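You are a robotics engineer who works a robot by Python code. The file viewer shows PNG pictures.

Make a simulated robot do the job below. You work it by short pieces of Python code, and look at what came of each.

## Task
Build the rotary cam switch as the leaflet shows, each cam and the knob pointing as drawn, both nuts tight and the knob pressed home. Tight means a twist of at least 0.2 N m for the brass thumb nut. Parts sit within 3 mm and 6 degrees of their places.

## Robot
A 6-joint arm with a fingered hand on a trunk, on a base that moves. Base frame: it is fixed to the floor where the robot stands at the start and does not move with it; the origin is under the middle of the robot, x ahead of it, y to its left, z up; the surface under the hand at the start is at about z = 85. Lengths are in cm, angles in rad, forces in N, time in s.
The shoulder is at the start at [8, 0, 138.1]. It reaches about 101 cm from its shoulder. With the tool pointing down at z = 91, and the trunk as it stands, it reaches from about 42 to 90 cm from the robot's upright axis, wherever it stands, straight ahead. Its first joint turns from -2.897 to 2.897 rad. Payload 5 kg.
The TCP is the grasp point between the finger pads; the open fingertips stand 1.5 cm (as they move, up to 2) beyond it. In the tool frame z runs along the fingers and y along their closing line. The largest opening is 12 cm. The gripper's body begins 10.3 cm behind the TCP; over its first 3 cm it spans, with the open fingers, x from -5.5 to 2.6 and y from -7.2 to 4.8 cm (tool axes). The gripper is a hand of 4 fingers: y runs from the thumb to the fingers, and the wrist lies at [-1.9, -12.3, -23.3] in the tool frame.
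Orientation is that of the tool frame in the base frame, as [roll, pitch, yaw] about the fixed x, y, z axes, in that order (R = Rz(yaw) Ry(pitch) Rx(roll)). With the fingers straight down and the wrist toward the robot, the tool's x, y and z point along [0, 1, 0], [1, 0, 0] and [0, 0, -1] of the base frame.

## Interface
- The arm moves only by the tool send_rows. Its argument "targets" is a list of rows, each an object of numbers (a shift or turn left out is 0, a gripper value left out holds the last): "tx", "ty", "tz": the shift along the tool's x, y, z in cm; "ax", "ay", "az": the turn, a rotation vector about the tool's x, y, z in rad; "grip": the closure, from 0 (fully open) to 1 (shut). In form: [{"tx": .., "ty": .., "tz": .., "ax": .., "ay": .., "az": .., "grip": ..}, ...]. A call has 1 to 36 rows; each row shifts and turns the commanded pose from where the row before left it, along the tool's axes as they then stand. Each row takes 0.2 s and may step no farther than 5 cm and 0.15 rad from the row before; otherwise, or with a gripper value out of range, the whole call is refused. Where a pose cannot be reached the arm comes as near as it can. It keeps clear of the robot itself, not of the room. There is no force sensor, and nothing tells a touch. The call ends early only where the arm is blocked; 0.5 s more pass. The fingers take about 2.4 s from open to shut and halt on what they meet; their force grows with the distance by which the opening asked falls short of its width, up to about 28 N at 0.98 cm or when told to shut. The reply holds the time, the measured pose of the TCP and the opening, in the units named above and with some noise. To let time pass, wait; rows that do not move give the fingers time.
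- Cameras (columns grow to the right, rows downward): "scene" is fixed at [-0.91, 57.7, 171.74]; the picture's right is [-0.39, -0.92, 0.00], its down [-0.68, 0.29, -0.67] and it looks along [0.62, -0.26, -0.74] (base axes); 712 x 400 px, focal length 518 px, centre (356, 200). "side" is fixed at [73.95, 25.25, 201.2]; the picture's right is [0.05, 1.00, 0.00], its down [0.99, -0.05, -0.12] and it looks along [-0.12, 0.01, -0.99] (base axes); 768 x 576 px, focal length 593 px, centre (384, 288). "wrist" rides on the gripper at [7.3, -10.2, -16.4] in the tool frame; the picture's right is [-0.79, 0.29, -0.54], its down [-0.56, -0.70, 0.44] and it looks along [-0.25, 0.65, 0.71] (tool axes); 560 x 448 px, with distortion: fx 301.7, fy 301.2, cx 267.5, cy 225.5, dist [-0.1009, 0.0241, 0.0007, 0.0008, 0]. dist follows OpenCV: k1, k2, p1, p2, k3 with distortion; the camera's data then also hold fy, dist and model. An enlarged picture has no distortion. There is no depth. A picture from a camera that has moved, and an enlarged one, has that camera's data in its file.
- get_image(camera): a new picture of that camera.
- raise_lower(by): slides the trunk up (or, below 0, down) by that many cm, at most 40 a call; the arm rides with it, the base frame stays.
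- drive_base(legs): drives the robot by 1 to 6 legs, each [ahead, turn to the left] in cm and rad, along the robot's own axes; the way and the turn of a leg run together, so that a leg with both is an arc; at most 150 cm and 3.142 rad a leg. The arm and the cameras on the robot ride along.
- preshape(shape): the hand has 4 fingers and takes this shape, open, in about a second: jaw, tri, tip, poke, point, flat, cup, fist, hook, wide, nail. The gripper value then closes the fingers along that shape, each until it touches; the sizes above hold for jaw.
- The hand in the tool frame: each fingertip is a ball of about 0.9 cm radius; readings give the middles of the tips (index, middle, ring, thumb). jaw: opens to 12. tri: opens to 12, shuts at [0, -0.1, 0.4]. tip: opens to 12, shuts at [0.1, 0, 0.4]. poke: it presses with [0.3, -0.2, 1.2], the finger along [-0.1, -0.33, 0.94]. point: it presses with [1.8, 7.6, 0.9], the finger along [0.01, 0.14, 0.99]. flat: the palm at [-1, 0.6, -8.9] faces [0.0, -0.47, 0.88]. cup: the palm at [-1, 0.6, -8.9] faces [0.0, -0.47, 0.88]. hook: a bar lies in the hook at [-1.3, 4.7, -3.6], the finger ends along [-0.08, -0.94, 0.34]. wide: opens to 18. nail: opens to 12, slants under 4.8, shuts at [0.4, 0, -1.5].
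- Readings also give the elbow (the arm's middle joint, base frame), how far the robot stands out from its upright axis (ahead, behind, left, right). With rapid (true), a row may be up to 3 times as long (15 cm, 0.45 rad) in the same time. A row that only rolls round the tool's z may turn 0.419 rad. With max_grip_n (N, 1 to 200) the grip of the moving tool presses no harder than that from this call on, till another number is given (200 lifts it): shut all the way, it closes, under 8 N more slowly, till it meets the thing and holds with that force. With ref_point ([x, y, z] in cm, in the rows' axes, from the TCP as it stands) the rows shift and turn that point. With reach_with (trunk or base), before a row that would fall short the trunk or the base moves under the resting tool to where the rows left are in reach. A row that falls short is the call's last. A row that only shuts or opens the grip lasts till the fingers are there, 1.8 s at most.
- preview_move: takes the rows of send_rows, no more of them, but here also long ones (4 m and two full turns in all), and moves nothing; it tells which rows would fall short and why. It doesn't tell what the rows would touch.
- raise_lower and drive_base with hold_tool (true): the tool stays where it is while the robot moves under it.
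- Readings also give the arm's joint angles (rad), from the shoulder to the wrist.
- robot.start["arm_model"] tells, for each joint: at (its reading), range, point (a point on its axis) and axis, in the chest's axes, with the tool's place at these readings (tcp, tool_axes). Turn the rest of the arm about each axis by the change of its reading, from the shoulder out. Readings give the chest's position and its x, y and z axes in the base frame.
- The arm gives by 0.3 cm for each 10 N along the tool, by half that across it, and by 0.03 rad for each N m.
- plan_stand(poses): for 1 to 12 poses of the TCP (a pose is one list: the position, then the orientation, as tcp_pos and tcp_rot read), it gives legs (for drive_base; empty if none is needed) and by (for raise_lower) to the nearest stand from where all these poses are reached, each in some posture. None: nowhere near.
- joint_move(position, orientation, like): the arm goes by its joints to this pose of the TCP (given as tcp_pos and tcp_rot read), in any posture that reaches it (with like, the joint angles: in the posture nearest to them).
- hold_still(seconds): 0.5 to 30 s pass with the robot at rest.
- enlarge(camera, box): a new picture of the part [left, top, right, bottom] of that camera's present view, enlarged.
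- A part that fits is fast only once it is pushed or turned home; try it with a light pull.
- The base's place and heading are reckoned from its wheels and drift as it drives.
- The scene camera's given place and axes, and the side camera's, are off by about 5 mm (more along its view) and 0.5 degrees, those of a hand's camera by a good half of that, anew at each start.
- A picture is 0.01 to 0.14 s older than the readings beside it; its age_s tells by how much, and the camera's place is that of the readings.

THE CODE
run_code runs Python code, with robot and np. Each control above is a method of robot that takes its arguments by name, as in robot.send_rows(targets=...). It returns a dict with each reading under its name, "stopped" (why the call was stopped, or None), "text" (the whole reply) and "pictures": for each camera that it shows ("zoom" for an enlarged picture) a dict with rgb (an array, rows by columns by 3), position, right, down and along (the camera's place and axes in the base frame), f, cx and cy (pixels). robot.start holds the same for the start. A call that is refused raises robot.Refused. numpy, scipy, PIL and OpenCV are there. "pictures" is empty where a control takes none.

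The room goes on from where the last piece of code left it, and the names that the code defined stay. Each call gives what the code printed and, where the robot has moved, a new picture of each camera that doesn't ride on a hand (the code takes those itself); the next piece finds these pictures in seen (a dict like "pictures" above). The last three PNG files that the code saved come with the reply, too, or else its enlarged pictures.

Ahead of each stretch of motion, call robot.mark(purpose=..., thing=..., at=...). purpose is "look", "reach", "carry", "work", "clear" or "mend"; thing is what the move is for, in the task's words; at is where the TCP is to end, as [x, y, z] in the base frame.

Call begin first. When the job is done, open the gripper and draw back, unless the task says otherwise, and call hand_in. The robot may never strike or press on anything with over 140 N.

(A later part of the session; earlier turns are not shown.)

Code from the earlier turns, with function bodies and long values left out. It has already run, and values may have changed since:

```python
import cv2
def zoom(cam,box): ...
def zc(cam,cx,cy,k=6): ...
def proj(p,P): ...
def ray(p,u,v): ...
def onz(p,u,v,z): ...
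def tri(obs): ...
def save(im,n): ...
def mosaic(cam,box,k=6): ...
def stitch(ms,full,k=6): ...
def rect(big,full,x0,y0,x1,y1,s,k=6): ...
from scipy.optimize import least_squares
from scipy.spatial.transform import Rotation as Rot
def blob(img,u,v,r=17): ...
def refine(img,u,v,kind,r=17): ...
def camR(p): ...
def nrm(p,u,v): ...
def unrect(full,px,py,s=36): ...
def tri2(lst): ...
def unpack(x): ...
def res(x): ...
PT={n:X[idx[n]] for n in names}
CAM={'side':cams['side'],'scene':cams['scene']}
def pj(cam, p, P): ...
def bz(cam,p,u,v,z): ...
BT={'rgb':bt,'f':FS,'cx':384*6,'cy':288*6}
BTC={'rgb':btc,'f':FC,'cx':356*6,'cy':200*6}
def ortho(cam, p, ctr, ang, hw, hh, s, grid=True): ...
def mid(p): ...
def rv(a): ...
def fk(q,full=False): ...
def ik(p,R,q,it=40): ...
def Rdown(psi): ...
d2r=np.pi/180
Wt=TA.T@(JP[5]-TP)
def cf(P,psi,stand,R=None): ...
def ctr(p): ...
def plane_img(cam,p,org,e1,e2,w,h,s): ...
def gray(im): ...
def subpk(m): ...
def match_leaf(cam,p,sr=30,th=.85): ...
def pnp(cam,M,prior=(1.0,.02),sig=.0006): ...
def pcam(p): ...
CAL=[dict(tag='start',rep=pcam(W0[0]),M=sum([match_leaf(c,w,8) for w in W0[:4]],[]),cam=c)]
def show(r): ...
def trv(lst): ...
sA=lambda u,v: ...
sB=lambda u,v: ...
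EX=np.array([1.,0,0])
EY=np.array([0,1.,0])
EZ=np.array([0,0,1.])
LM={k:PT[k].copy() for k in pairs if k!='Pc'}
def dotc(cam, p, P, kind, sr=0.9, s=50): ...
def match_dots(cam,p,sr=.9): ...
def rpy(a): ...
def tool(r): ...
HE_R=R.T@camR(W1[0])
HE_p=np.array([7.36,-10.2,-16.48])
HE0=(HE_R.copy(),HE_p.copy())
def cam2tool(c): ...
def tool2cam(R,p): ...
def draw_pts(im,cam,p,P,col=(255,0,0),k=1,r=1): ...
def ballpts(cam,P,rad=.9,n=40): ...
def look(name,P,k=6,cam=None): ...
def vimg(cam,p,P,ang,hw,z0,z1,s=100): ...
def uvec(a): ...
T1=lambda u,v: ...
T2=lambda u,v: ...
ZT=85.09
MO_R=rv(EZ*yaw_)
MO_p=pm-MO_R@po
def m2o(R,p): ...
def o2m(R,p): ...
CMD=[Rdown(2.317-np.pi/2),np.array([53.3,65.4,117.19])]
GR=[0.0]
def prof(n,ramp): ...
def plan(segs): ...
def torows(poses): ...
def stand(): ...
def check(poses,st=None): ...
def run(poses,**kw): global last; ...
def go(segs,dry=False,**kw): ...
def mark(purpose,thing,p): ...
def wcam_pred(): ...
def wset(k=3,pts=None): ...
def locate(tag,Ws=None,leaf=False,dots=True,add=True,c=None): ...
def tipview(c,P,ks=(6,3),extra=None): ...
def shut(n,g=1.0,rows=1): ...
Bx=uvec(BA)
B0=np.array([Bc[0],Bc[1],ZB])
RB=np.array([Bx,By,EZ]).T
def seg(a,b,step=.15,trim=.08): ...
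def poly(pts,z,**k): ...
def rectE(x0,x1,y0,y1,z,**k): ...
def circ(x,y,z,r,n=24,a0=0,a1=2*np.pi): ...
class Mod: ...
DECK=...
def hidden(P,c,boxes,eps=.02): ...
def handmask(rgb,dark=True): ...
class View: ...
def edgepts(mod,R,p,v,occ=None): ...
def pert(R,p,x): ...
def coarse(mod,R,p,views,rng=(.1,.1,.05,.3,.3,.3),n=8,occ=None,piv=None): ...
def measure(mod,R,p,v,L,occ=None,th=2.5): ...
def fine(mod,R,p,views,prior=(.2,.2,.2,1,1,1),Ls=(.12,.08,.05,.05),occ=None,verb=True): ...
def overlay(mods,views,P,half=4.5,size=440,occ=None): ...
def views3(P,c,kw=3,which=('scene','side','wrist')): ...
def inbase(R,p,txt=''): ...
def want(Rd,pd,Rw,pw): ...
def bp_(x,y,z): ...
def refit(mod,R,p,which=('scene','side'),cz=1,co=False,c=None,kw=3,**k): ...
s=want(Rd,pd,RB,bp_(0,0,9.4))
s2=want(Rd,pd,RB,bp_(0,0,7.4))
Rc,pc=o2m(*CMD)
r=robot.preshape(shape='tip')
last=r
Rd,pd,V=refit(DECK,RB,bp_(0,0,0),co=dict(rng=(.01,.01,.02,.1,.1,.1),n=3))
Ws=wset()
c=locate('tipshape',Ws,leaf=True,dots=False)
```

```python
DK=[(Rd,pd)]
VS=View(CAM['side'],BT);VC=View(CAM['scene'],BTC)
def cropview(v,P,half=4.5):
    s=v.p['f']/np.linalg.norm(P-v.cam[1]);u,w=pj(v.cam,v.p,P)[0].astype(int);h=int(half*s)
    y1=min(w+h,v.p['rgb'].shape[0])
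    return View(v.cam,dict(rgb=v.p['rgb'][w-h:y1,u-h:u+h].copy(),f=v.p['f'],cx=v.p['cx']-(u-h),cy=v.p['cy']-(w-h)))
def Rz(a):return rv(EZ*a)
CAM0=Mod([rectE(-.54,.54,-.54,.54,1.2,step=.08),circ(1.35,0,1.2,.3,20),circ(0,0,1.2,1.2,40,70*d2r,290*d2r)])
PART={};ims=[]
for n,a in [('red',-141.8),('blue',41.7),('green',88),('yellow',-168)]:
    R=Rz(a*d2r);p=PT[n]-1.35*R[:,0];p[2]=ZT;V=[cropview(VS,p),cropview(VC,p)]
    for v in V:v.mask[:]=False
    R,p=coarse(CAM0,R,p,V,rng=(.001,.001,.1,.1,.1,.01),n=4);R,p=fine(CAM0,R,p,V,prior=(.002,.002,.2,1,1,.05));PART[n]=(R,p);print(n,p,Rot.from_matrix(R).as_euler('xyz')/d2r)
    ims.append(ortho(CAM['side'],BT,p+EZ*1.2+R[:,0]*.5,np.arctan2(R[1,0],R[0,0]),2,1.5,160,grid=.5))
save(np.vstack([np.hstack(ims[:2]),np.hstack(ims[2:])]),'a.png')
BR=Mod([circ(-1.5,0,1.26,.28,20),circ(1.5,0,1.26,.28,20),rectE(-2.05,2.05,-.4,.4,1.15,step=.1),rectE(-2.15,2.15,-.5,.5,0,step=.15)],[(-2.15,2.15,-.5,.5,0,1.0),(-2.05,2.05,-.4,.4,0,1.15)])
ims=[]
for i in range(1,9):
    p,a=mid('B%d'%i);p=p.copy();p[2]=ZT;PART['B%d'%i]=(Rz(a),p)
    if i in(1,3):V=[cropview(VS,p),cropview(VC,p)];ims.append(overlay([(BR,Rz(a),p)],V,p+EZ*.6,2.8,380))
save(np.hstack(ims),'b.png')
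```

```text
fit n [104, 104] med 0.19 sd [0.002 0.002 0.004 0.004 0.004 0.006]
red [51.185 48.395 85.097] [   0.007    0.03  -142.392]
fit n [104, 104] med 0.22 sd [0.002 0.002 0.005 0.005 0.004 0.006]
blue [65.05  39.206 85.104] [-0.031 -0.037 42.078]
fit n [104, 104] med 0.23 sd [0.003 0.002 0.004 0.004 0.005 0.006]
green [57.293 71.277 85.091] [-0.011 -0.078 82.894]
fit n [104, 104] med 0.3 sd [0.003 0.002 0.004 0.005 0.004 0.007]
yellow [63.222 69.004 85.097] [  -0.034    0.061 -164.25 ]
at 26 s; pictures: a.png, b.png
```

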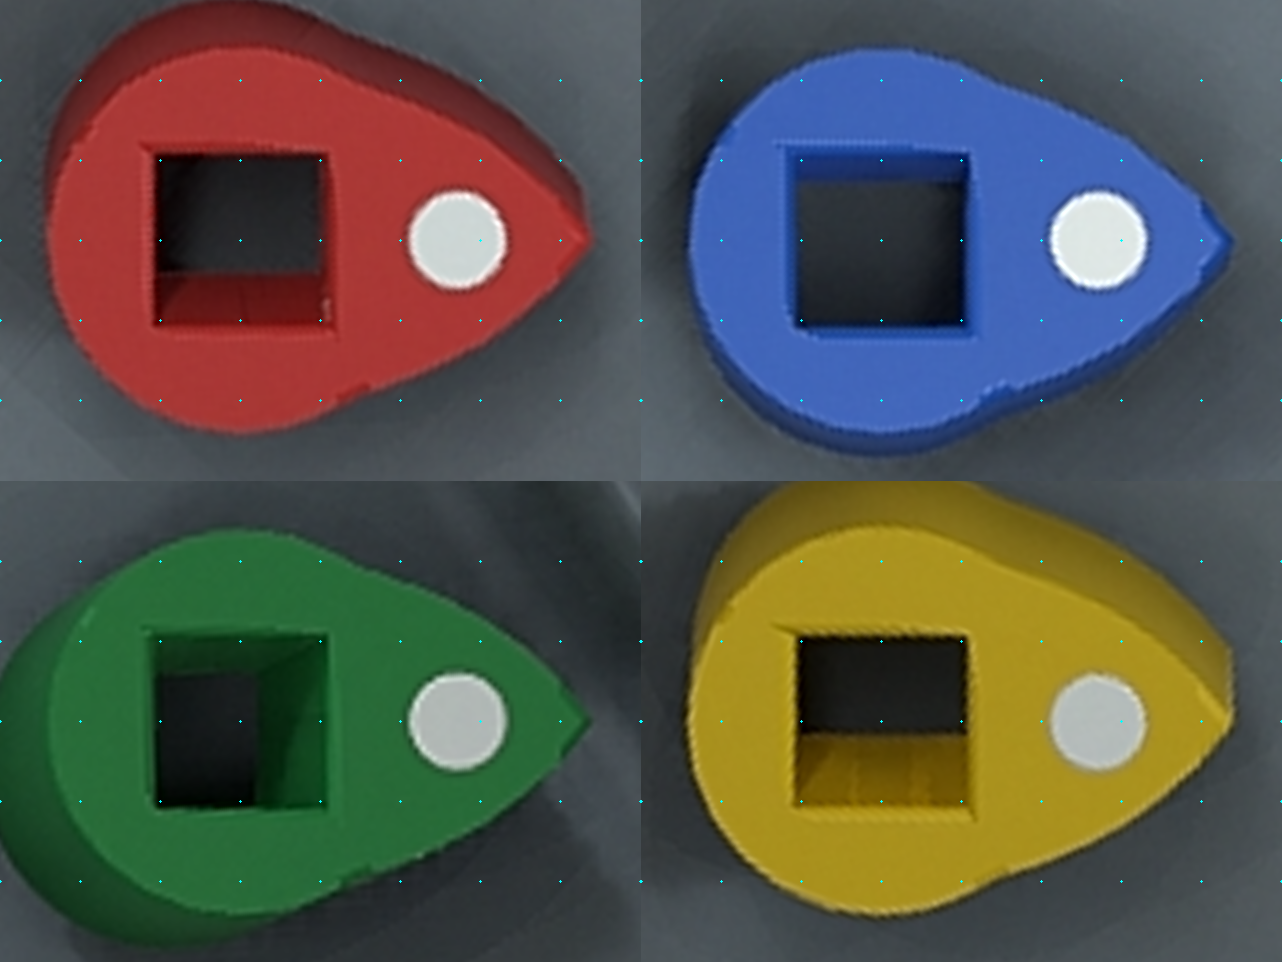

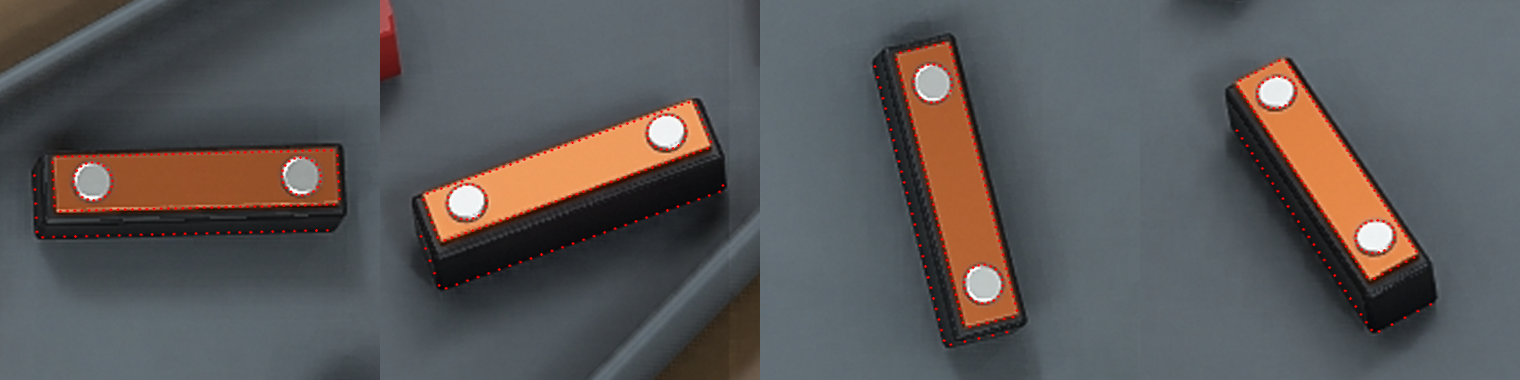

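```python
nose=[(.62,1.03),(.75,.96),(1,.87),(1.25,.76),(1.5,.61),(1.75,.43),(2,.22),(2.18,0)]
def line(pts,z):return np.vstack([seg([*pts[i],z],[*pts[i+1],z],step=.12,trim=.05) for i in range(len(pts)-1)])
def camout(z):return [circ(0,0,z,1.2,40,60*d2r,300*d2r),line(nose,z),line([(x,-y) for x,y in nose],z)]
CAMM=Mod([rectE(-.54,.54,-.54,.54,1.2,step=.08),circ(1.35,0,1.2,.3,24)]+camout(1.2)+camout(0),
  [(-1.05,1.05,-.6,.6,0,1.2),(-.85,.85,-.85,.85,0,1.2),(-.55,.55,-1.08,1.08,0,1.2),(-1.17,1.45,-.3,.3,0,1.2),(-.3,.3,-1.17,1.17,0,1.2),(0,1.25,-.75,.75,0,1.2),(0,1.5,-.6,.6,0,1.2),(0,1.75,-.42,.42,0,1.2),(0,2,-.21,.21,0,1.2)])
BR=Mod([circ(-1.5,0,1.26,.28,20),circ(1.5,0,1.26,.28,20),rectE(-2.06,2.06,-.41,.41,1.15,step=.1),rectE(-2.19,2.19,-.5,.5,0.02,step=.15)],[(-2.19,2.19,-.5,.5,0,1.0),(-2.05,2.05,-.4,.4,0,1.15)])
BM=np.array([.07,-.07,.42])
def gpose(ball,psi,lean=0):
    R=Rdown(psi)@rv(EY*lean);return R,np.array(ball,float)-R@BM
def trunks(R,p,st=None,m=.02):
    st=st or stand();Ro,po=m2o(R,p);z=[z for z in range(100,157) if cf(po,0,(*st[:3],z),Ro)['ok']>m]
    return (z[0],z[-1]) if z else None
def yawof(R):return np.arctan2(R[1,0],R[0,0])
def ikq(R,p,z=None,flip=False):
    st=stand();Ro,po=m2o(R,p);H=Rz(st[2]);o=np.array([st[0],st[1],z or st[3]]);o_=cf(po,0,(*st[:3],o[2]),Ro)
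    if 'q2' not in o_:return None
    Rl,pl=H.T@Ro,H.T@(po-o);W=pl+Rl@Wt;best=None
    for a in(-2,0,2):
        for b in(-2,0,2):
            q=np.array([-np.arctan2(W[1],W[0]-7.98),o_['q2'],0,o_['q4'],a,-o_['q6'],b]);q,ok=ik(pl,Rl,q)
            if ok and q[5]<0:q=(q+np.pi)%(2*np.pi)-np.pi;return q
for n,tgt in [('red',0),('green',180)]:
    R,p=PART[n];k={'red':0,'green':2}[n]
    for dl,ln in[(25,12),(25,0),(0,0)]:
        pl=49+dl;pk=pl-(-41+tgt-yawof(R)/d2r)
        print(n,dl,ln,round(pk),trunks(*gpose(p+EZ,pk*d2r,ln*d2r)),trunks(*gpose(p+EZ*6,pk*d2r,ln*d2r)),'place',trunks(*gpose(bp_(0,0,11.5),pl*d2r,ln*d2r)),trunks(*gpose(bp_(0,0,1.5+1.8*k),pl*d2r,ln*d2r)))
for nm,x,psi,ln in [('R',3,49,20),('R',3,49,0),('L',-3,49,-14),('L',-3,49,0),('Lflip',-3,-131,20),('Lflip',-3,-131,0)]:
    print(nm,ln,trunks(*gpose(bp_(x,0,11.5),psi*d2r,ln*d2r)),trunks(*gpose(bp_(x,0,1.4),psi*d2r,ln*d2r)),ikq(*gpose(bp_(x,0,1.4),psi*d2r,ln*d2r),146))
for i in range(1,9):
    R,p=PART['B%d'%i];a=yawof(R)
    print(i,round(a/d2r),[(ln,trunks(*gpose(p+EZ,a,ln*d2r))) for ln in(-25,-14,0,20)],'flip',[(ln,trunks(*gpose(p+EZ,a+np.pi,ln*d2r))) for ln in(-25,-14,0,20)])
```

```text
red 25 12 -27 (127, 156) (132, 156) place (136, 143) (126, 133)
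red 25 0 -27 (134, 156) (139, 156) place (136, 156) (126, 146)
red 0 0 -52 (144, 156) (149, 156) place (128, 156) (118, 155)
green 25 12 18 (100, 156) (105, 156) place (136, 143) (129, 137)
green 25 0 18 (102, 155) (107, 156) place (136, 156) (130, 150)
green 0 0 -7 (109, 149) (114, 154) place (128, 156) (121, 156)
R 20 (124, 141) (114, 130) None
R 0 (123, 156) (113, 151) [ 1.224  1.236  0.    -0.32   0.821 -0.921 -1.836]
L -14 (126, 156) (116, 156) [ 1.168  0.385  0.     1.375  0.556 -1.356 -1.354]
L 0 (131, 156) (121, 156) [ 1.198  0.543  0.     1.124  0.62  -1.484 -1.291]
Lflip 20 (147, 156) (137, 155) [ 0.735  0.595  0.     0.971 -0.697 -1.773  2.357]
Lflip 0 (151, 156) (141, 147) [ 0.817  0.858  0.     0.537 -0.51  -1.796  2.216]
1 89 [(-25, (119, 156)), (-14, (122, 156)), (0, (126, 156)), (20, (131, 156))] flip [(-25, (154, 156)), (-14, (156, 156)), (0, (155, 156)), (20, (152, 156))]
2 -15 [(-25, (141, 156)), (-14, (136, 156)), (0, (130, 156)), (20, (121, 156))] flip [(-25, (147, 156)), (-14, (150, 156)), (0, (152, 156)), (20, (152, 156))]
3 10 [(-25, (120, 156)), (-14, (121, 156)), (0, (119, 156)), (20, (115, 156))] flip [(-25, (146, 151)), (-14, (146, 150)), (0, (145, 146)), (20, None)]
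4 -41 [(-25, (136, 147)), (-14, (134, 155)), (0, (129, 156)), (20, (118, 156))] flip [(-25, (127, 156)), (-14, (132, 156)), (0, (136, 148)), (20, None)]
5 -48 [(-25, (125, 129)), (-14, (127, 142)), (0, (124, 152)), (20, (114, 156))] flip [(-25, (116, 152)), (-14, (122, 147)), (0, (124, 136)), (20, None)]
6 27 [(-25, (100, 156)), (-14, (104, 156)), (0, (106, 156)), (20, (101, 156))] flip [(-25, None), (-14, None), (0, None), (20, None)]
7 15 [(-25, (111, 150)), (-14, (111, 156)), (0, (110, 156)), (20, (105, 156))] flip [(-25, (129, 131)), (-14, (125, 125)), (0, None), (20, None)]
8 -56 [(-25, None), (-14, None), (0, None), (20, None)] flip [(-25, (100, 132)), (-14, None), (0, None), (20, None)]
at 26 s; pictures: none, as the robot has not moved
```

```python
def G(t,**k):return dict(R=t[0],p=t[1],**k)
Rk,pk=PART['red'];psi=yawof(Rk)+(90+22)*d2r;ln=10*d2r;ball=pk+EZ*1.0
mark('reach','red cam',gpose(ball,psi,ln)[1])
segs=[G(gpose(ball+EZ*9,psi,ln),g=.67,ramp=4),G(gpose(ball+EZ*2.4,psi,ln),ov=4,v=2.5)]
go(segs,dry=True)
r=go(segs);print(r['fingertips'])
Ws=wset();c=locate('redpre',Ws)
def tipzoom(c,P,half=4,size=520,which=('scene','side','wrist'),mods=()):
    Rt,pt=cam2tool(c);tips=[pt+Rt@np.array(t) for t in last['fingertips']];V=views3(P,c,3,which);ims=[]
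    for v in V:
        T=np.vstack([ballpts(v.cam,t,n=24) for t in tips]);m=Mod([np.c_[T,np.tile(EX,(len(T),1))]])
        ims.append(overlay([(m,np.eye(3),np.zeros(3))]+list(mods),[v],P,half,size))
    return np.hstack(ims)
save(tipzoom(c,ball+EZ*2.4,mods=[(CAMM,Rk,pk)]),'a.png')
```

```text
rows 21 margin,elbow (np.float64(0.08419751030055833), np.float64(97.93948730300798)) max step 3.8077450217386115 0.09252146313597674
t 30.3 rows 21 tcpM [51.284 48.211 89.085] meas-cmd [ 0.11  -0.028  0.187] [ 0.004 -0.004 -0.001] gap 4.05 trunk 138.17
[[0.17, 2.95, 0.49], [-1.25, -0.44, -5.46], [-3.27, -0.8, -6.45], [0.02, -3.03, 0.33]]
redpre 16 err px 0.14 tool(vision)-cmd [-0.244  0.026 -0.108] [ 0.003 -0.003 -0.001]
at 30 s; pictures: scene, side, a.png
```

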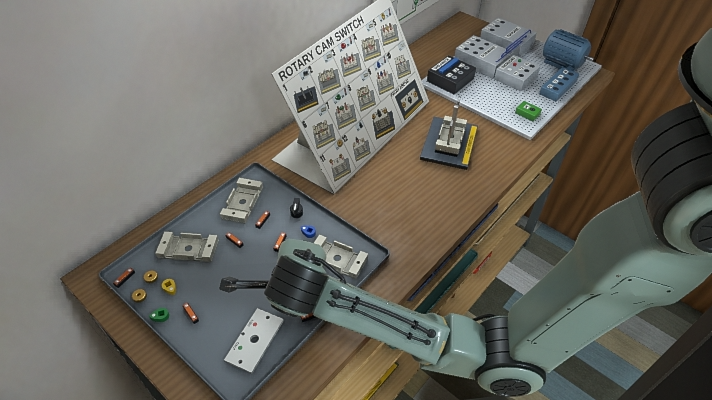

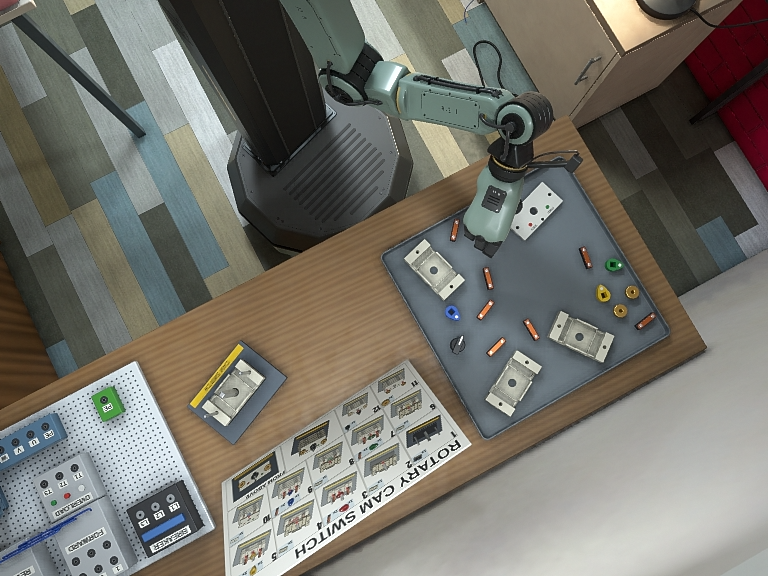

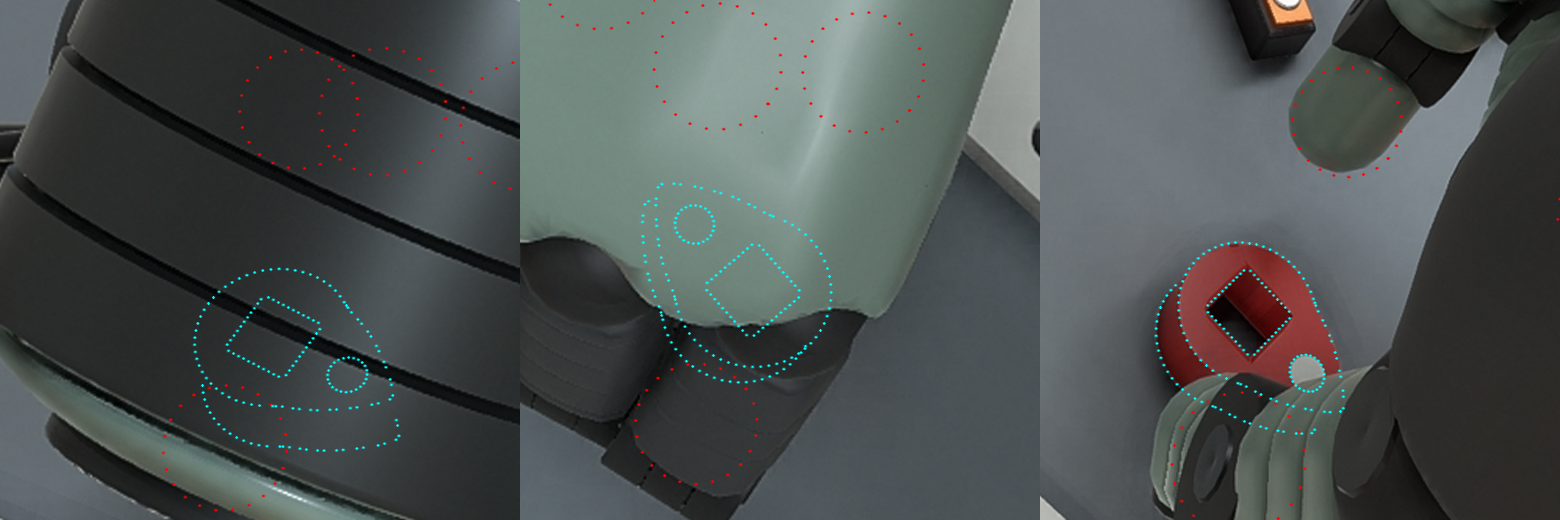

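```python
MO_s=1.0;MO_c=np.array([65,30,90.])
def m2o(R,p):return MO_R.T@R,MO_R.T@(MO_c+(np.array(p)-MO_c)/MO_s-MO_p)
def o2m(R,p):return MO_R@R,MO_c+(MO_R@np.array(p)+MO_p-MO_c)*MO_s
CAL[1]['meas']=(rpy([3.14,0,2.316]),np.array([53.27,65.39,117.18]))
def calib(S,apply=True,fixhe=False):
    global MO_R,MO_p,MO_s,HE_R,HE_p
    n=len(S);R0,p0=MO_R.copy(),MO_p.copy();H0=(HE_R.copy(),HE_p.copy()) if fixhe else HE0
    def un(x):
        return rv(x[:3])@R0,p0+x[3:6],1+x[6],H0[0]@rv(x[7:10]),H0[1]+x[10:13]
    D=[]
    for s in S:
        M=s['M'];M=M[::max(1,len(M)//40)];D.append((np.array([m[0] for m in M]),np.array([m[1] for m in M])))
    def f(x,verb=False):
        Rm,pm,sc,HR,Hp=un(x);r=[]
        for i,s in enumerate(S):
            d=x[13+6*i:19+6*i];Ro,po=s['meas'];Rt=Rm@rv(d[:3])@Ro;pt=Rm@(po+d[3:])+pm
            Rc=Rt@HR;pc=MO_c+(pt+Rt@Hp-MO_c)*sc;q=(D[i][0]-pc)@Rc
            r+=[((q[:,:2]/q[:,2:]-D[i][1])/.0006).ravel(),d[:3]/.0015,d[3:]/.05]
            if verb:print(s['tag'],d,np.abs(r[-3]).mean().round(2))
        k=.01 if fixhe else 1
        r+=[x[7:10]/.005/k,x[10:13]/.25/k,[x[6]/.005],Rot.from_matrix(Rm).as_rotvec()[:2]/.003]
        return np.concatenate(r)
    s=least_squares(f,np.zeros(13+6*n),loss='soft_l1',x_scale='jac');f(s.x,True);sd=np.sqrt(np.diag(np.linalg.inv(s.jac.T@s.jac)))
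    Rm,pm,sc,HR,Hp=un(s.x);print('frame',Rot.from_matrix(Rm).as_rotvec(),pm,sc,'he',s.x[7:13],'sd',sd[6:13])
    if apply:MO_R,MO_p,MO_s,HE_R,HE_p=Rm,pm,sc,HR,Hp
calib(CAL[1:])
for s in CAL[2:]:
    Rt,pt=cam2tool(s['cam']);Rm_,pm_=o2m(*s['meas']);Rr,pr=s['rep'];print(s['tag'],pt-pm_,Rot.from_matrix(Rt@Rm_.T).as_rotvec(),'rep',s['meas'][0].T@(pr-s['meas'][1]))
save(tipzoom(c,ball+EZ*2.4,mods=[(CAMM,Rk,pk)],which=('wrist',),half=5,size=700),'a.png')
```

```text
tray [-0.    -0.001 -0.     0.003 -0.028  0.071] 0.3
D2pre [-0.002  0.002 -0.002 -0.02   0.004 -0.078] 0.4
D2grip [-0.001  0.002 -0.     0.019  0.015  0.063] 1.15
hov1 [ 0.001 -0.001  0.005 -0.033  0.051 -0.035] 0.28
tipshape [ 0.001 -0.     0.     0.03  -0.041  0.022] 0.3
redpre [-0.    -0.    -0.     0.001  0.003 -0.037] 0.45
frame [0.002 0.    0.014] [ 0.7    0.101 -0.705] 1.0033685590470474 he [-0.001  0.002 -0.002 -0.259  0.003  0.008] sd [0.001 0.001 0.001 0.001 0.057 0.057 0.248]
D2pre [-0.059 -0.009 -0.022] [-0.003  0.002 -0.003] rep [  7.371 -10.106 -16.326]
D2grip [-0.022 -0.     0.119] [-0.002  0.002 -0.   ] rep [  7.418 -10.064 -16.443]
hov1 [-0.038  0.032 -0.06 ] [ 0.004 -0.003  0.006] rep [  7.412 -10.149 -16.237]
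tipshape [ 0.032 -0.063  0.017] [ 0.003 -0.001  0.002] rep [  7.357 -10.249 -16.383]
redpre [-0.033  0.032  0.023] [-0.001 -0.001 -0.   ] rep [  7.432 -10.289 -16.269]
at 30 s; pictures: a.png
```

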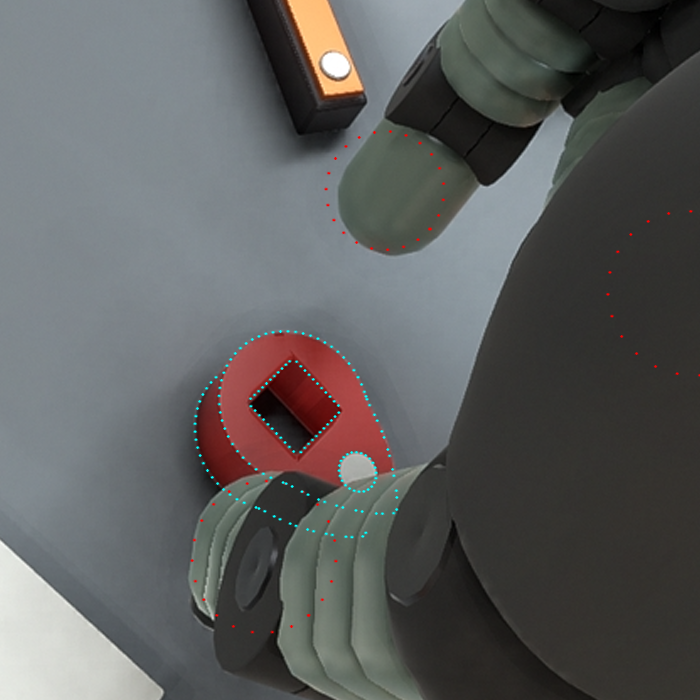

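```python
HE_p=HE0[1]+np.array([-.13,0,0]);calib(CAL[1:],fixhe=True)
def here(c):
    # vision pose of the tool minus what the frame link says from the readings
    Rt,pt=cam2tool(c);return pt-o2m(*tool(last))[1]
bias=here(c);print('bias',bias)
Rg,pg=gpose(ball,psi,ln)
go([dict(R=Rg,p=pg-bias-EZ*.05,v=1.2,ramp=2)])
c=locate('redat');Rt,pt=cam2tool(c);tips=np.array(last['fingertips'])@Rt.T+pt
print('tips in cam frame',(tips[[0,3]]-pk)@Rdown(psi)*[1,1,-1])
```

```text
tray [-0.001 -0.001 -0.     0.007 -0.035  0.074] 0.29
D2pre [-0.002  0.002 -0.002  0.002  0.017 -0.072] 0.4
D2grip [-0.001  0.002 -0.     0.041  0.028  0.069] 1.15
hov1 [ 0.001 -0.001  0.005 -0.026  0.055 -0.032] 0.28
tipshape [ 0.001 -0.001  0.     0.038 -0.038  0.025] 0.3
redpre [-0.    -0.    -0.    -0.145 -0.019 -0.054] 0.45
frame [0.002 0.    0.014] [ 0.788  0.007 -0.716] 1.0034175597273678 he [-0.  0. -0. -0.  0. -0.] sd [0.001 0.    0.    0.    0.003 0.002 0.003]
bias [-0.179  0.009  0.007]
t 31.4 rows 4 tcpM [51.467 48.279 86.462] meas-cmd [0.114 0.048 0.02 ] [ 0.006 -0.004 -0.001] gap 4.05 trunk 138.17
redat 15 err px 0.13 tool(vision)-cmd [-0.026 -0.039  0.151] [ 0.004 -0.004 -0.001]
tips in cam frame [[ 0.147  3.178  1.05 ]
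 [-0.024 -2.802  1.17 ]]
at 31 s; pictures: scene, side, 167_zoom.png, 168_zoom.png, 169_zoom.png
```

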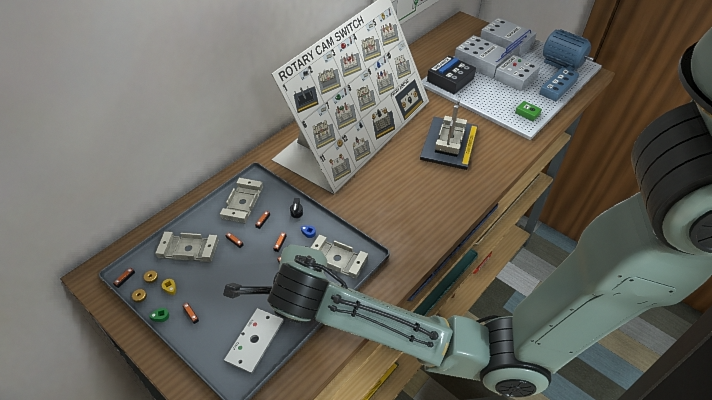

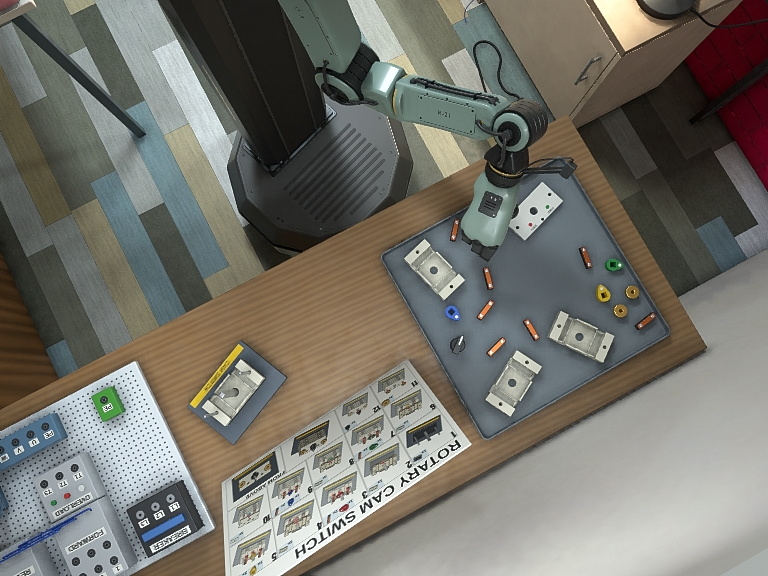

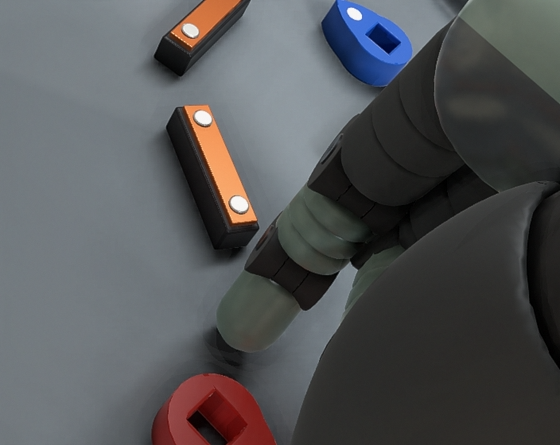

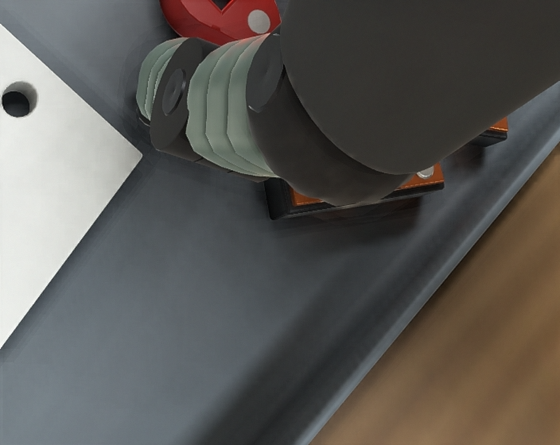

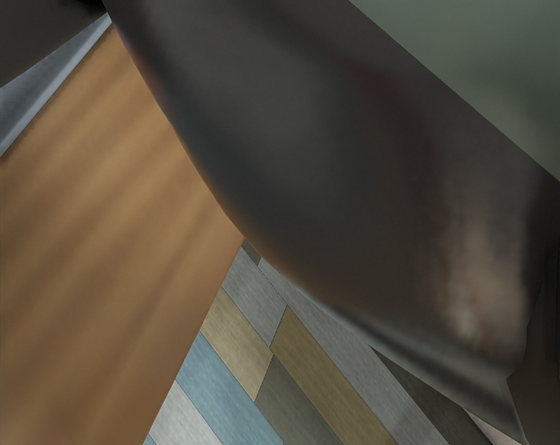

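```python
def tipsin(c,p,psi):
    Rt,pt=cam2tool(c);t=(np.array(last['fingertips'])[[0,3]]@Rt.T+pt-p)@Rdown(psi)*[1,1,-1];print('tips rel',t.ravel());return t
Rc,pc=o2m(*CMD)
go([dict(R=Rc,p=pc-EZ*.17-uvec(psi)*.12-uvec(psi+np.pi/2)*.05,n=1)])
r=shut(9);print(r['fingertips'])
LM.pop('red');c=locate('redgrip',add=False);tipsin(c,pk,psi)
V=views3(pk+EZ,c,5,('wrist',));R1,p1=fine(CAMM,Rk,pk,V,prior=(.03,.03,.1,.3,.3,.05),Ls=(.2,.15,.1,.05,.05));print(p1-pk,Rot.from_matrix(R1@Rk.T).as_rotvec()/d2r)
save(np.hstack([overlay([(CAMM,R1,p1)],V,pk+EZ,2.5,448),zc('wrist',260,280,2.5)['rgb'][:448] if False else cv2.resize(zc('wrist',260,280,2.5)['rgb'],(560,448))]),'a.png')
```

```text
t 32.1 rows 1 tcpM [51.216 48.245 86.201] meas-cmd [-0.008 -0.001 -0.07 ] [ 0.006 -0.004 -0.001] gap 4.05 trunk 138.17
t 33.8 rows 1 tcpM [51.256 48.276 86.191] meas-cmd [ 0.032  0.029 -0.08 ] [ 0.006 -0.004 -0.001] gap 2.02 trunk 138.17
[[0.08, 1.69, 0.57], [-1.09, -0.44, -6.2], [-3.25, -0.77, -7.07], [-0.03, -2.1, 0.26]]
redgrip 14 err px 0.13 tool(vision)-cmd [-0.04  -0.055  0.174] [ 0.004 -0.004 -0.001]
tips rel [ 0.003  1.794  0.804 -0.158 -1.997  1.085]
fit n [107] med 0.21 sd [0.006 0.009 0.008 0.021 0.019 0.036]
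[-0.031  0.011 -0.003] [ 0.231 -0.541  2.605]
at 34 s; pictures: scene, side, a.png
```

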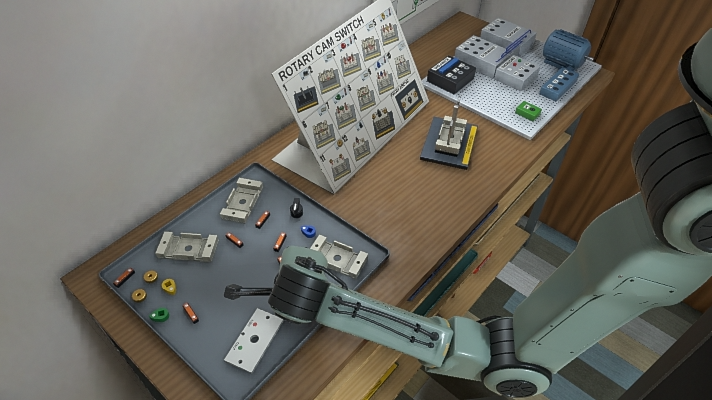

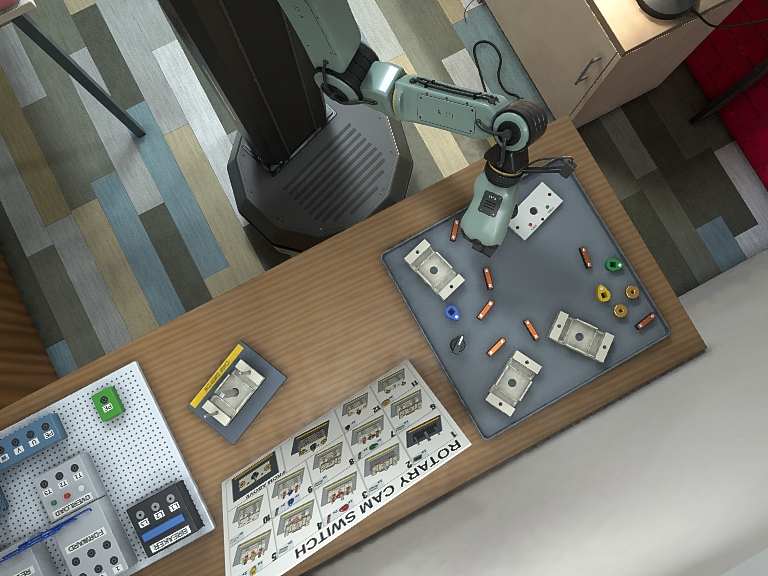

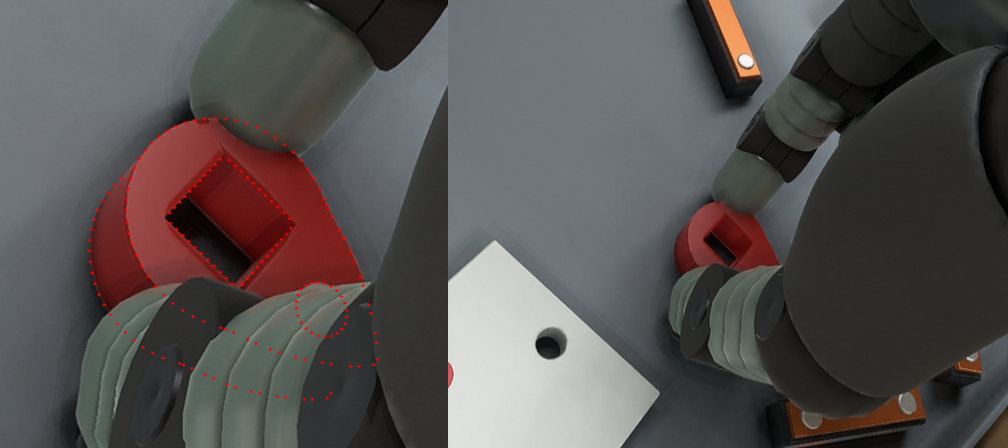

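```python
def inhand(c,R,p):
    Rt,pt=cam2tool(c);return Rt.T@R,Rt.T@(p-pt)
def toolfor(H,R,p):
    Rt=R@H[0].T;return Rt,p-Rt@H[1]
def partnow(H,meas=True):
    Rt,pt=o2m(*tool(last)) if meas else o2m(*CMD);return Rt@H[0],pt+Rt@H[1]
Rlev=Rz(yawof(R1));H=inhand(c,Rlev,p1);print(H[1])
th=toolfor(H,RB,bp_(0,0,10.6));print(trunks(*th),trunks(*toolfor(H,RB,bp_(0,0,2))),trunks(*toolfor(H,RB,bp_(0,0,.8))))
Rc,pc=o2m(*CMD);mark('carry','red cam',toolfor(H,RB,bp_(0,0,1))[1])
segs=[dict(R=Rc,p=pc+EZ*4,v=1.6,ramp=2),dict(R=Rc,p=[pc[0],pc[1],th[1][2]+.4],ov=2,v=1.2,ramp=3),G(th,ov=9,ramp=4)]
go(segs,dry=True)
go(segs);print(last['fingertips'])
Ws=wset();c=locate('redhov',Ws,leaf=True,dots=False)
R1,p1=partnow(H);R1,p1,V=refit(CAMM,R1,p1,co=dict(rng=(.1,.1,.1,.25,.25,.25),n=8),cz=.6,which=('scene',))
V=views3(p1+EZ*.6,c,4)
save(overlay([(CAMM,R1,p1)],V,p1+EZ*.6,3,450),'a.png');save(tipzoom(c,p1+EZ*5,half=8,size=750,which=('scene','wrist')),'b.png')
```

```text
[-0.075 -0.137  1.36 ]
(136, 149) (127, 141) (126, 139)
rows 24 margin,elbow (np.float64(0.04001677250107094), np.float64(97.97863133685752)) max step 3.990945350363629 0.11489602589456557
t 39.3 rows 24 tcpM [78.573 -2.554 99.027] meas-cmd [-0.013 -0.018  0.006] [ 0.003 -0.005 -0.002] gap 1.85 trunk 138.17
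[[0.2, 1.77, 0.46], [-1.18, -0.21, -6.97], [-3.31, -0.49, -7.82], [0.08, -1.95, 0.45]]
redhov 74 err px 0.05 tool(vision)-cmd [-0.034  0.051  0.158] [ 0.005 -0.005  0.001]
fit n [150] med 0.19 sd [0.008 0.006 0.007 0.269 0.205 0.247]
 in base frame: pos [ 0.939  0.048 10.011] rpy deg [ 1.64  0.54 -0.48]
at 39 s; pictures: scene, side, a.png, b.png
```

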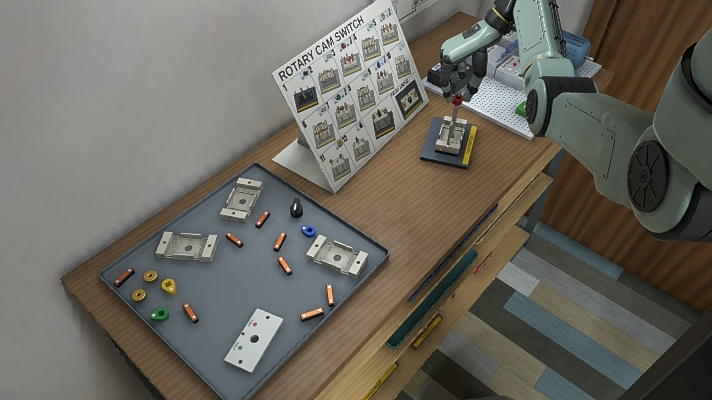

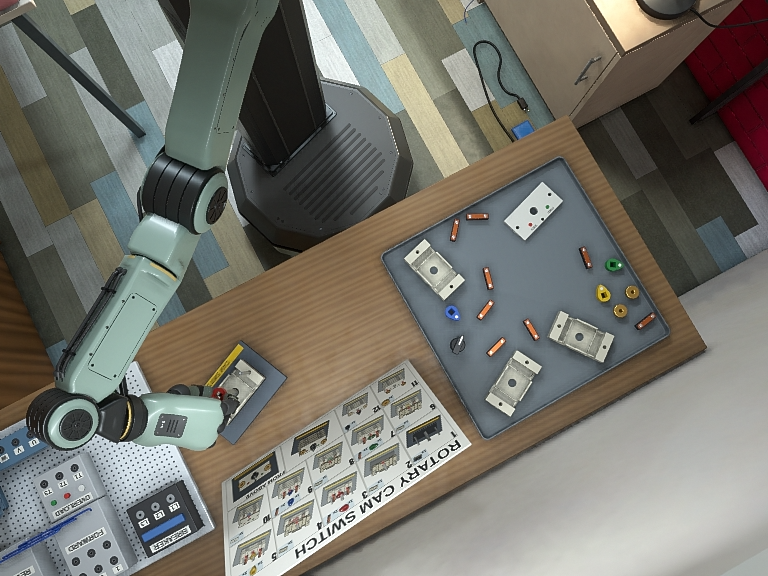

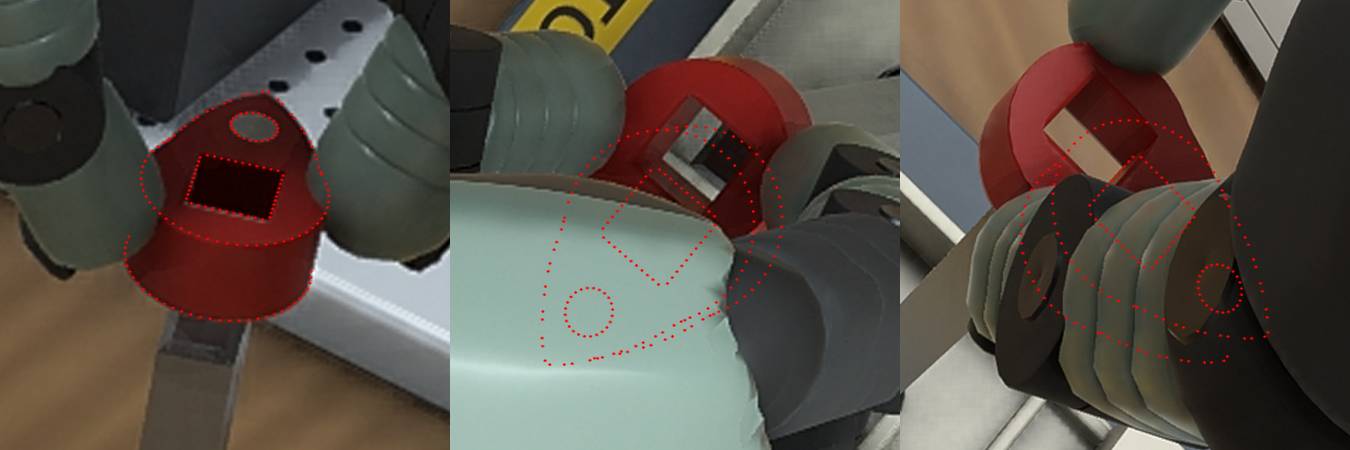

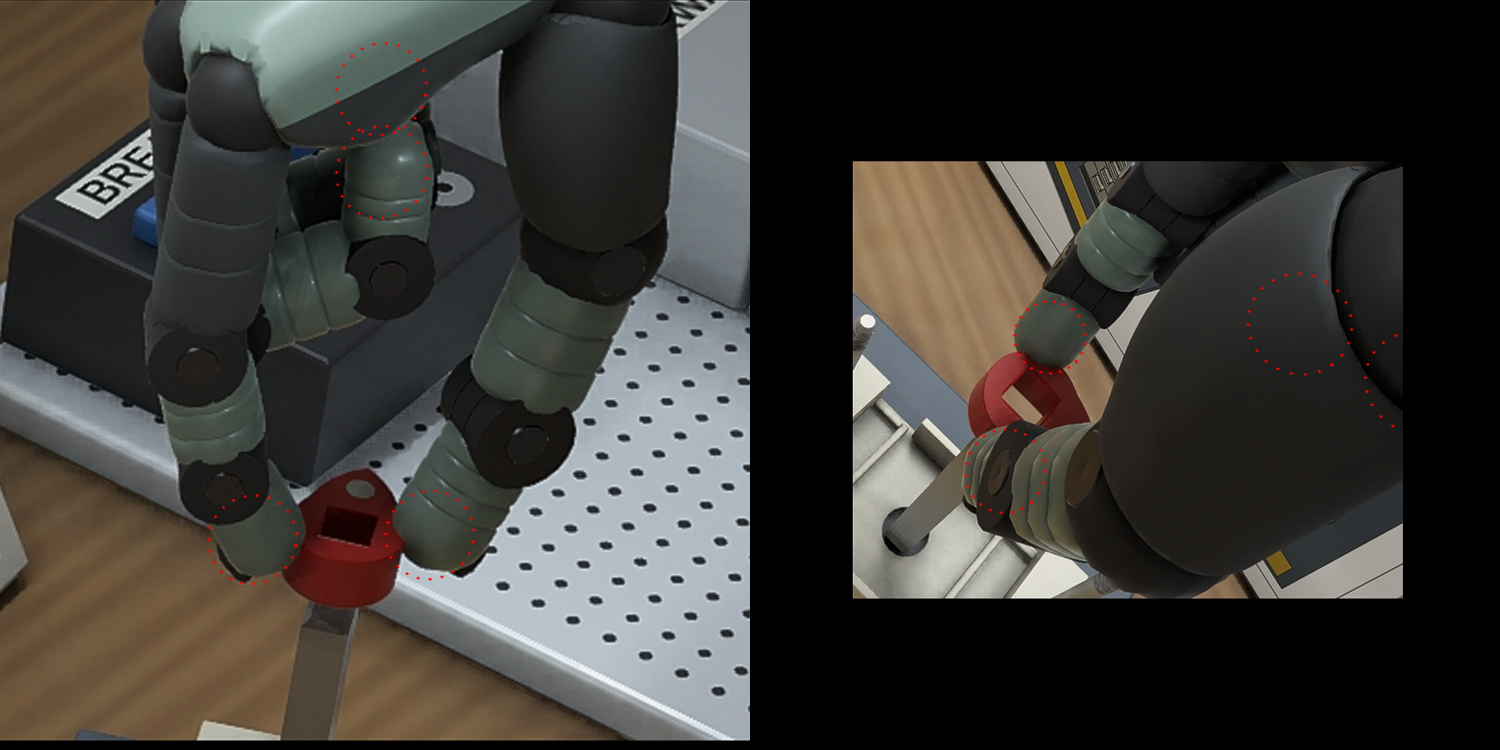

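```python
R1,p1=partnow(H)
R1,p1=coarse(CAMM,R1,p1,V[:2],rng=(.05,.05,.05,.2,.2,.2),n=6);R1,p1=fine(CAMM,R1,p1,V[:2]);inbase(R1,p1)
R2,p2=fine(CAMM,R1,p1,V);inbase(R2,p2)
save(overlay([(CAMM,R1,p1)],V,p1+EZ*.6,2.6,420),'a.png')
Rt,pt=cam2tool(c);print('in hand',inhand(c,R1,p1)[1])
Pv=p1*0+B0+RB@np.array([0.939,0.048,10.011])+EZ*5
vs=View(*look('scene',Pv+EZ*0,6))
def ovray(v,P,half,size,u,w):
    s=v.p['f']/np.linalg.norm(P-v.cam[1]);k=size/(2*half*s);uc=pj(v.cam,v.p,P)[0]
    uv=uc+(np.array([u,w])-(size/2-.5))/k;return v.cam[1],v.cam[0]@np.r_[nrm(v.p,*uv),1]
for n,u,w,x in [('iDIP',225,488,1.2),('iPIP',198,365,1.5),('iMCP',235,100,1.0),('tIP',527,441,1.2),('tMCP',620,270,1.4),('tbase',590,15,1.),('mDIP',390,278,-.2),('mPIP',225,325,-.2),('palm',330,147,1.8),('palm2',460,75,1.8)]:
    o,d=ovray(vs,Pv,8,750,u,w);o=Rt.T@(o-pt);d=Rt.T@d;print(n,o+d*(x-o[0])/d[0],'dir',d/abs(d[0]))
```

```text
fit n [150, 97] med 0.35 sd [0.007 0.005 0.005 0.006 0.01  0.006]
 in base frame: pos [-0.178 -0.026 10.828] rpy deg [ 1.63  1.04 -0.62]
fit n [151, 97, 87] med 0.47 sd [0.006 0.004 0.005 0.006 0.008 0.005]
 in base frame: pos [-0.177 -0.024 10.829] rpy deg [ 1.73  0.94 -0.57]
in hand [ 0.065 -0.144  1.313]
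iDIP [ 1.2    2.695 -1.212] dir [-1.    -0.227  0.503]
iPIP [ 1.5    3.62  -4.074] dir [-1.    -0.219  0.477]
iMCP [ 1.     3.412 -9.432] dir [-1.    -0.22   0.425]
tIP [ 1.2   -3.362 -2.206] dir [-1.    -0.284  0.494]
tMCP [ 1.4   -4.621 -6.002] dir [-1.    -0.296  0.459]
tbase [  1.     -3.316 -11.116] dir [-1.    -0.283  0.409]
mDIP [-0.2   -0.439 -5.131] dir [-1.    -0.253  0.46 ]
mPIP [-0.2    2.795 -4.136] dir [-1.    -0.223  0.469]
palm [ 1.8    1.611 -8.797] dir [-1.    -0.239  0.434]
palm2 [  1.8    -0.738 -10.251] dir [-1.    -0.261  0.42 ]
at 39 s; pictures: a.png
```

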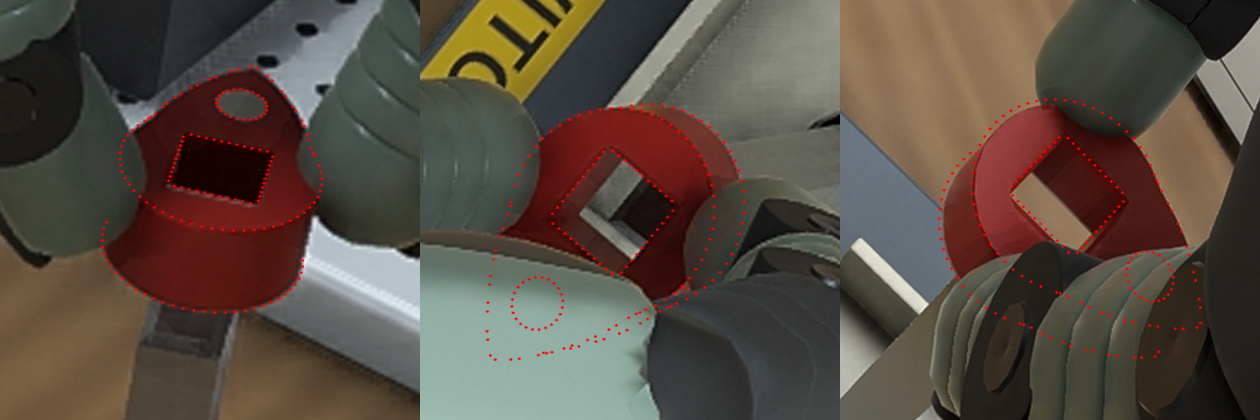

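```python
def servo(mod,R1,p1,Rw,pw,n=3,cz=.6,which=('scene','side'),**k):
    go([dict(**want(R1,p1,Rw,pw),n=n)])
    return refit(mod,Rw,pw,co=dict(rng=(.03,.03,.03,.12,.12,.2),n=4),cz=cz,which=which,**k)
R1,p1,V=servo(CAMM,R1,p1,RB,bp_(0,0,10.05))
q,a=RB.T@(p1-B0),Rot.from_matrix(RB.T@R1).as_euler('xyz')/d2r
if np.hypot(*q[:2])<.13 and np.abs(a).max()<2.5:
    go([dict(**want(R1,p1,RB,bp_(0,0,9.75)),n=1),dict(**want(R1,p1,RB,bp_(0,0,8.3)),n=4,ramp=1)])
    R1,p1,V=refit(CAMM,RB,bp_(0,0,8.3),co=dict(rng=(.05,.05,.03,.12,.12,.4),n=6),cz=.6)
save(overlay([(CAMM,R1,p1)],V,p1+EZ*.6,2.6,420),'a.png')
```

```text
t 40.1 rows 3 tcpM [78.727 -2.771 98.254] meas-cmd [-0.019 -0.179  0.013] [ 0.002 -0.002 -0.002] gap 1.85 trunk 138.17
fit n [148, 86] med 0.34 sd [0.008 0.005 0.006 0.007 0.01  0.006]
 in base frame: pos [ 0.01  -0.071 10.036] rpy deg [-0.16  0.04 -0.  ]
t 41.4 rows 5 tcpM [78.784 -2.617 96.489] meas-cmd [ 0.003 -0.083 -0.019] [-0.     0.003 -0.003] gap 1.84 trunk 138.17
fit n [139, 89] med 0.44 sd [0.008 0.005 0.006 0.007 0.011 0.007]
 in base frame: pos [-0.042  0.034  8.207] rpy deg [-0.52 -0.15 -0.39]
at 41 s; pictures: scene, side, a.png
```

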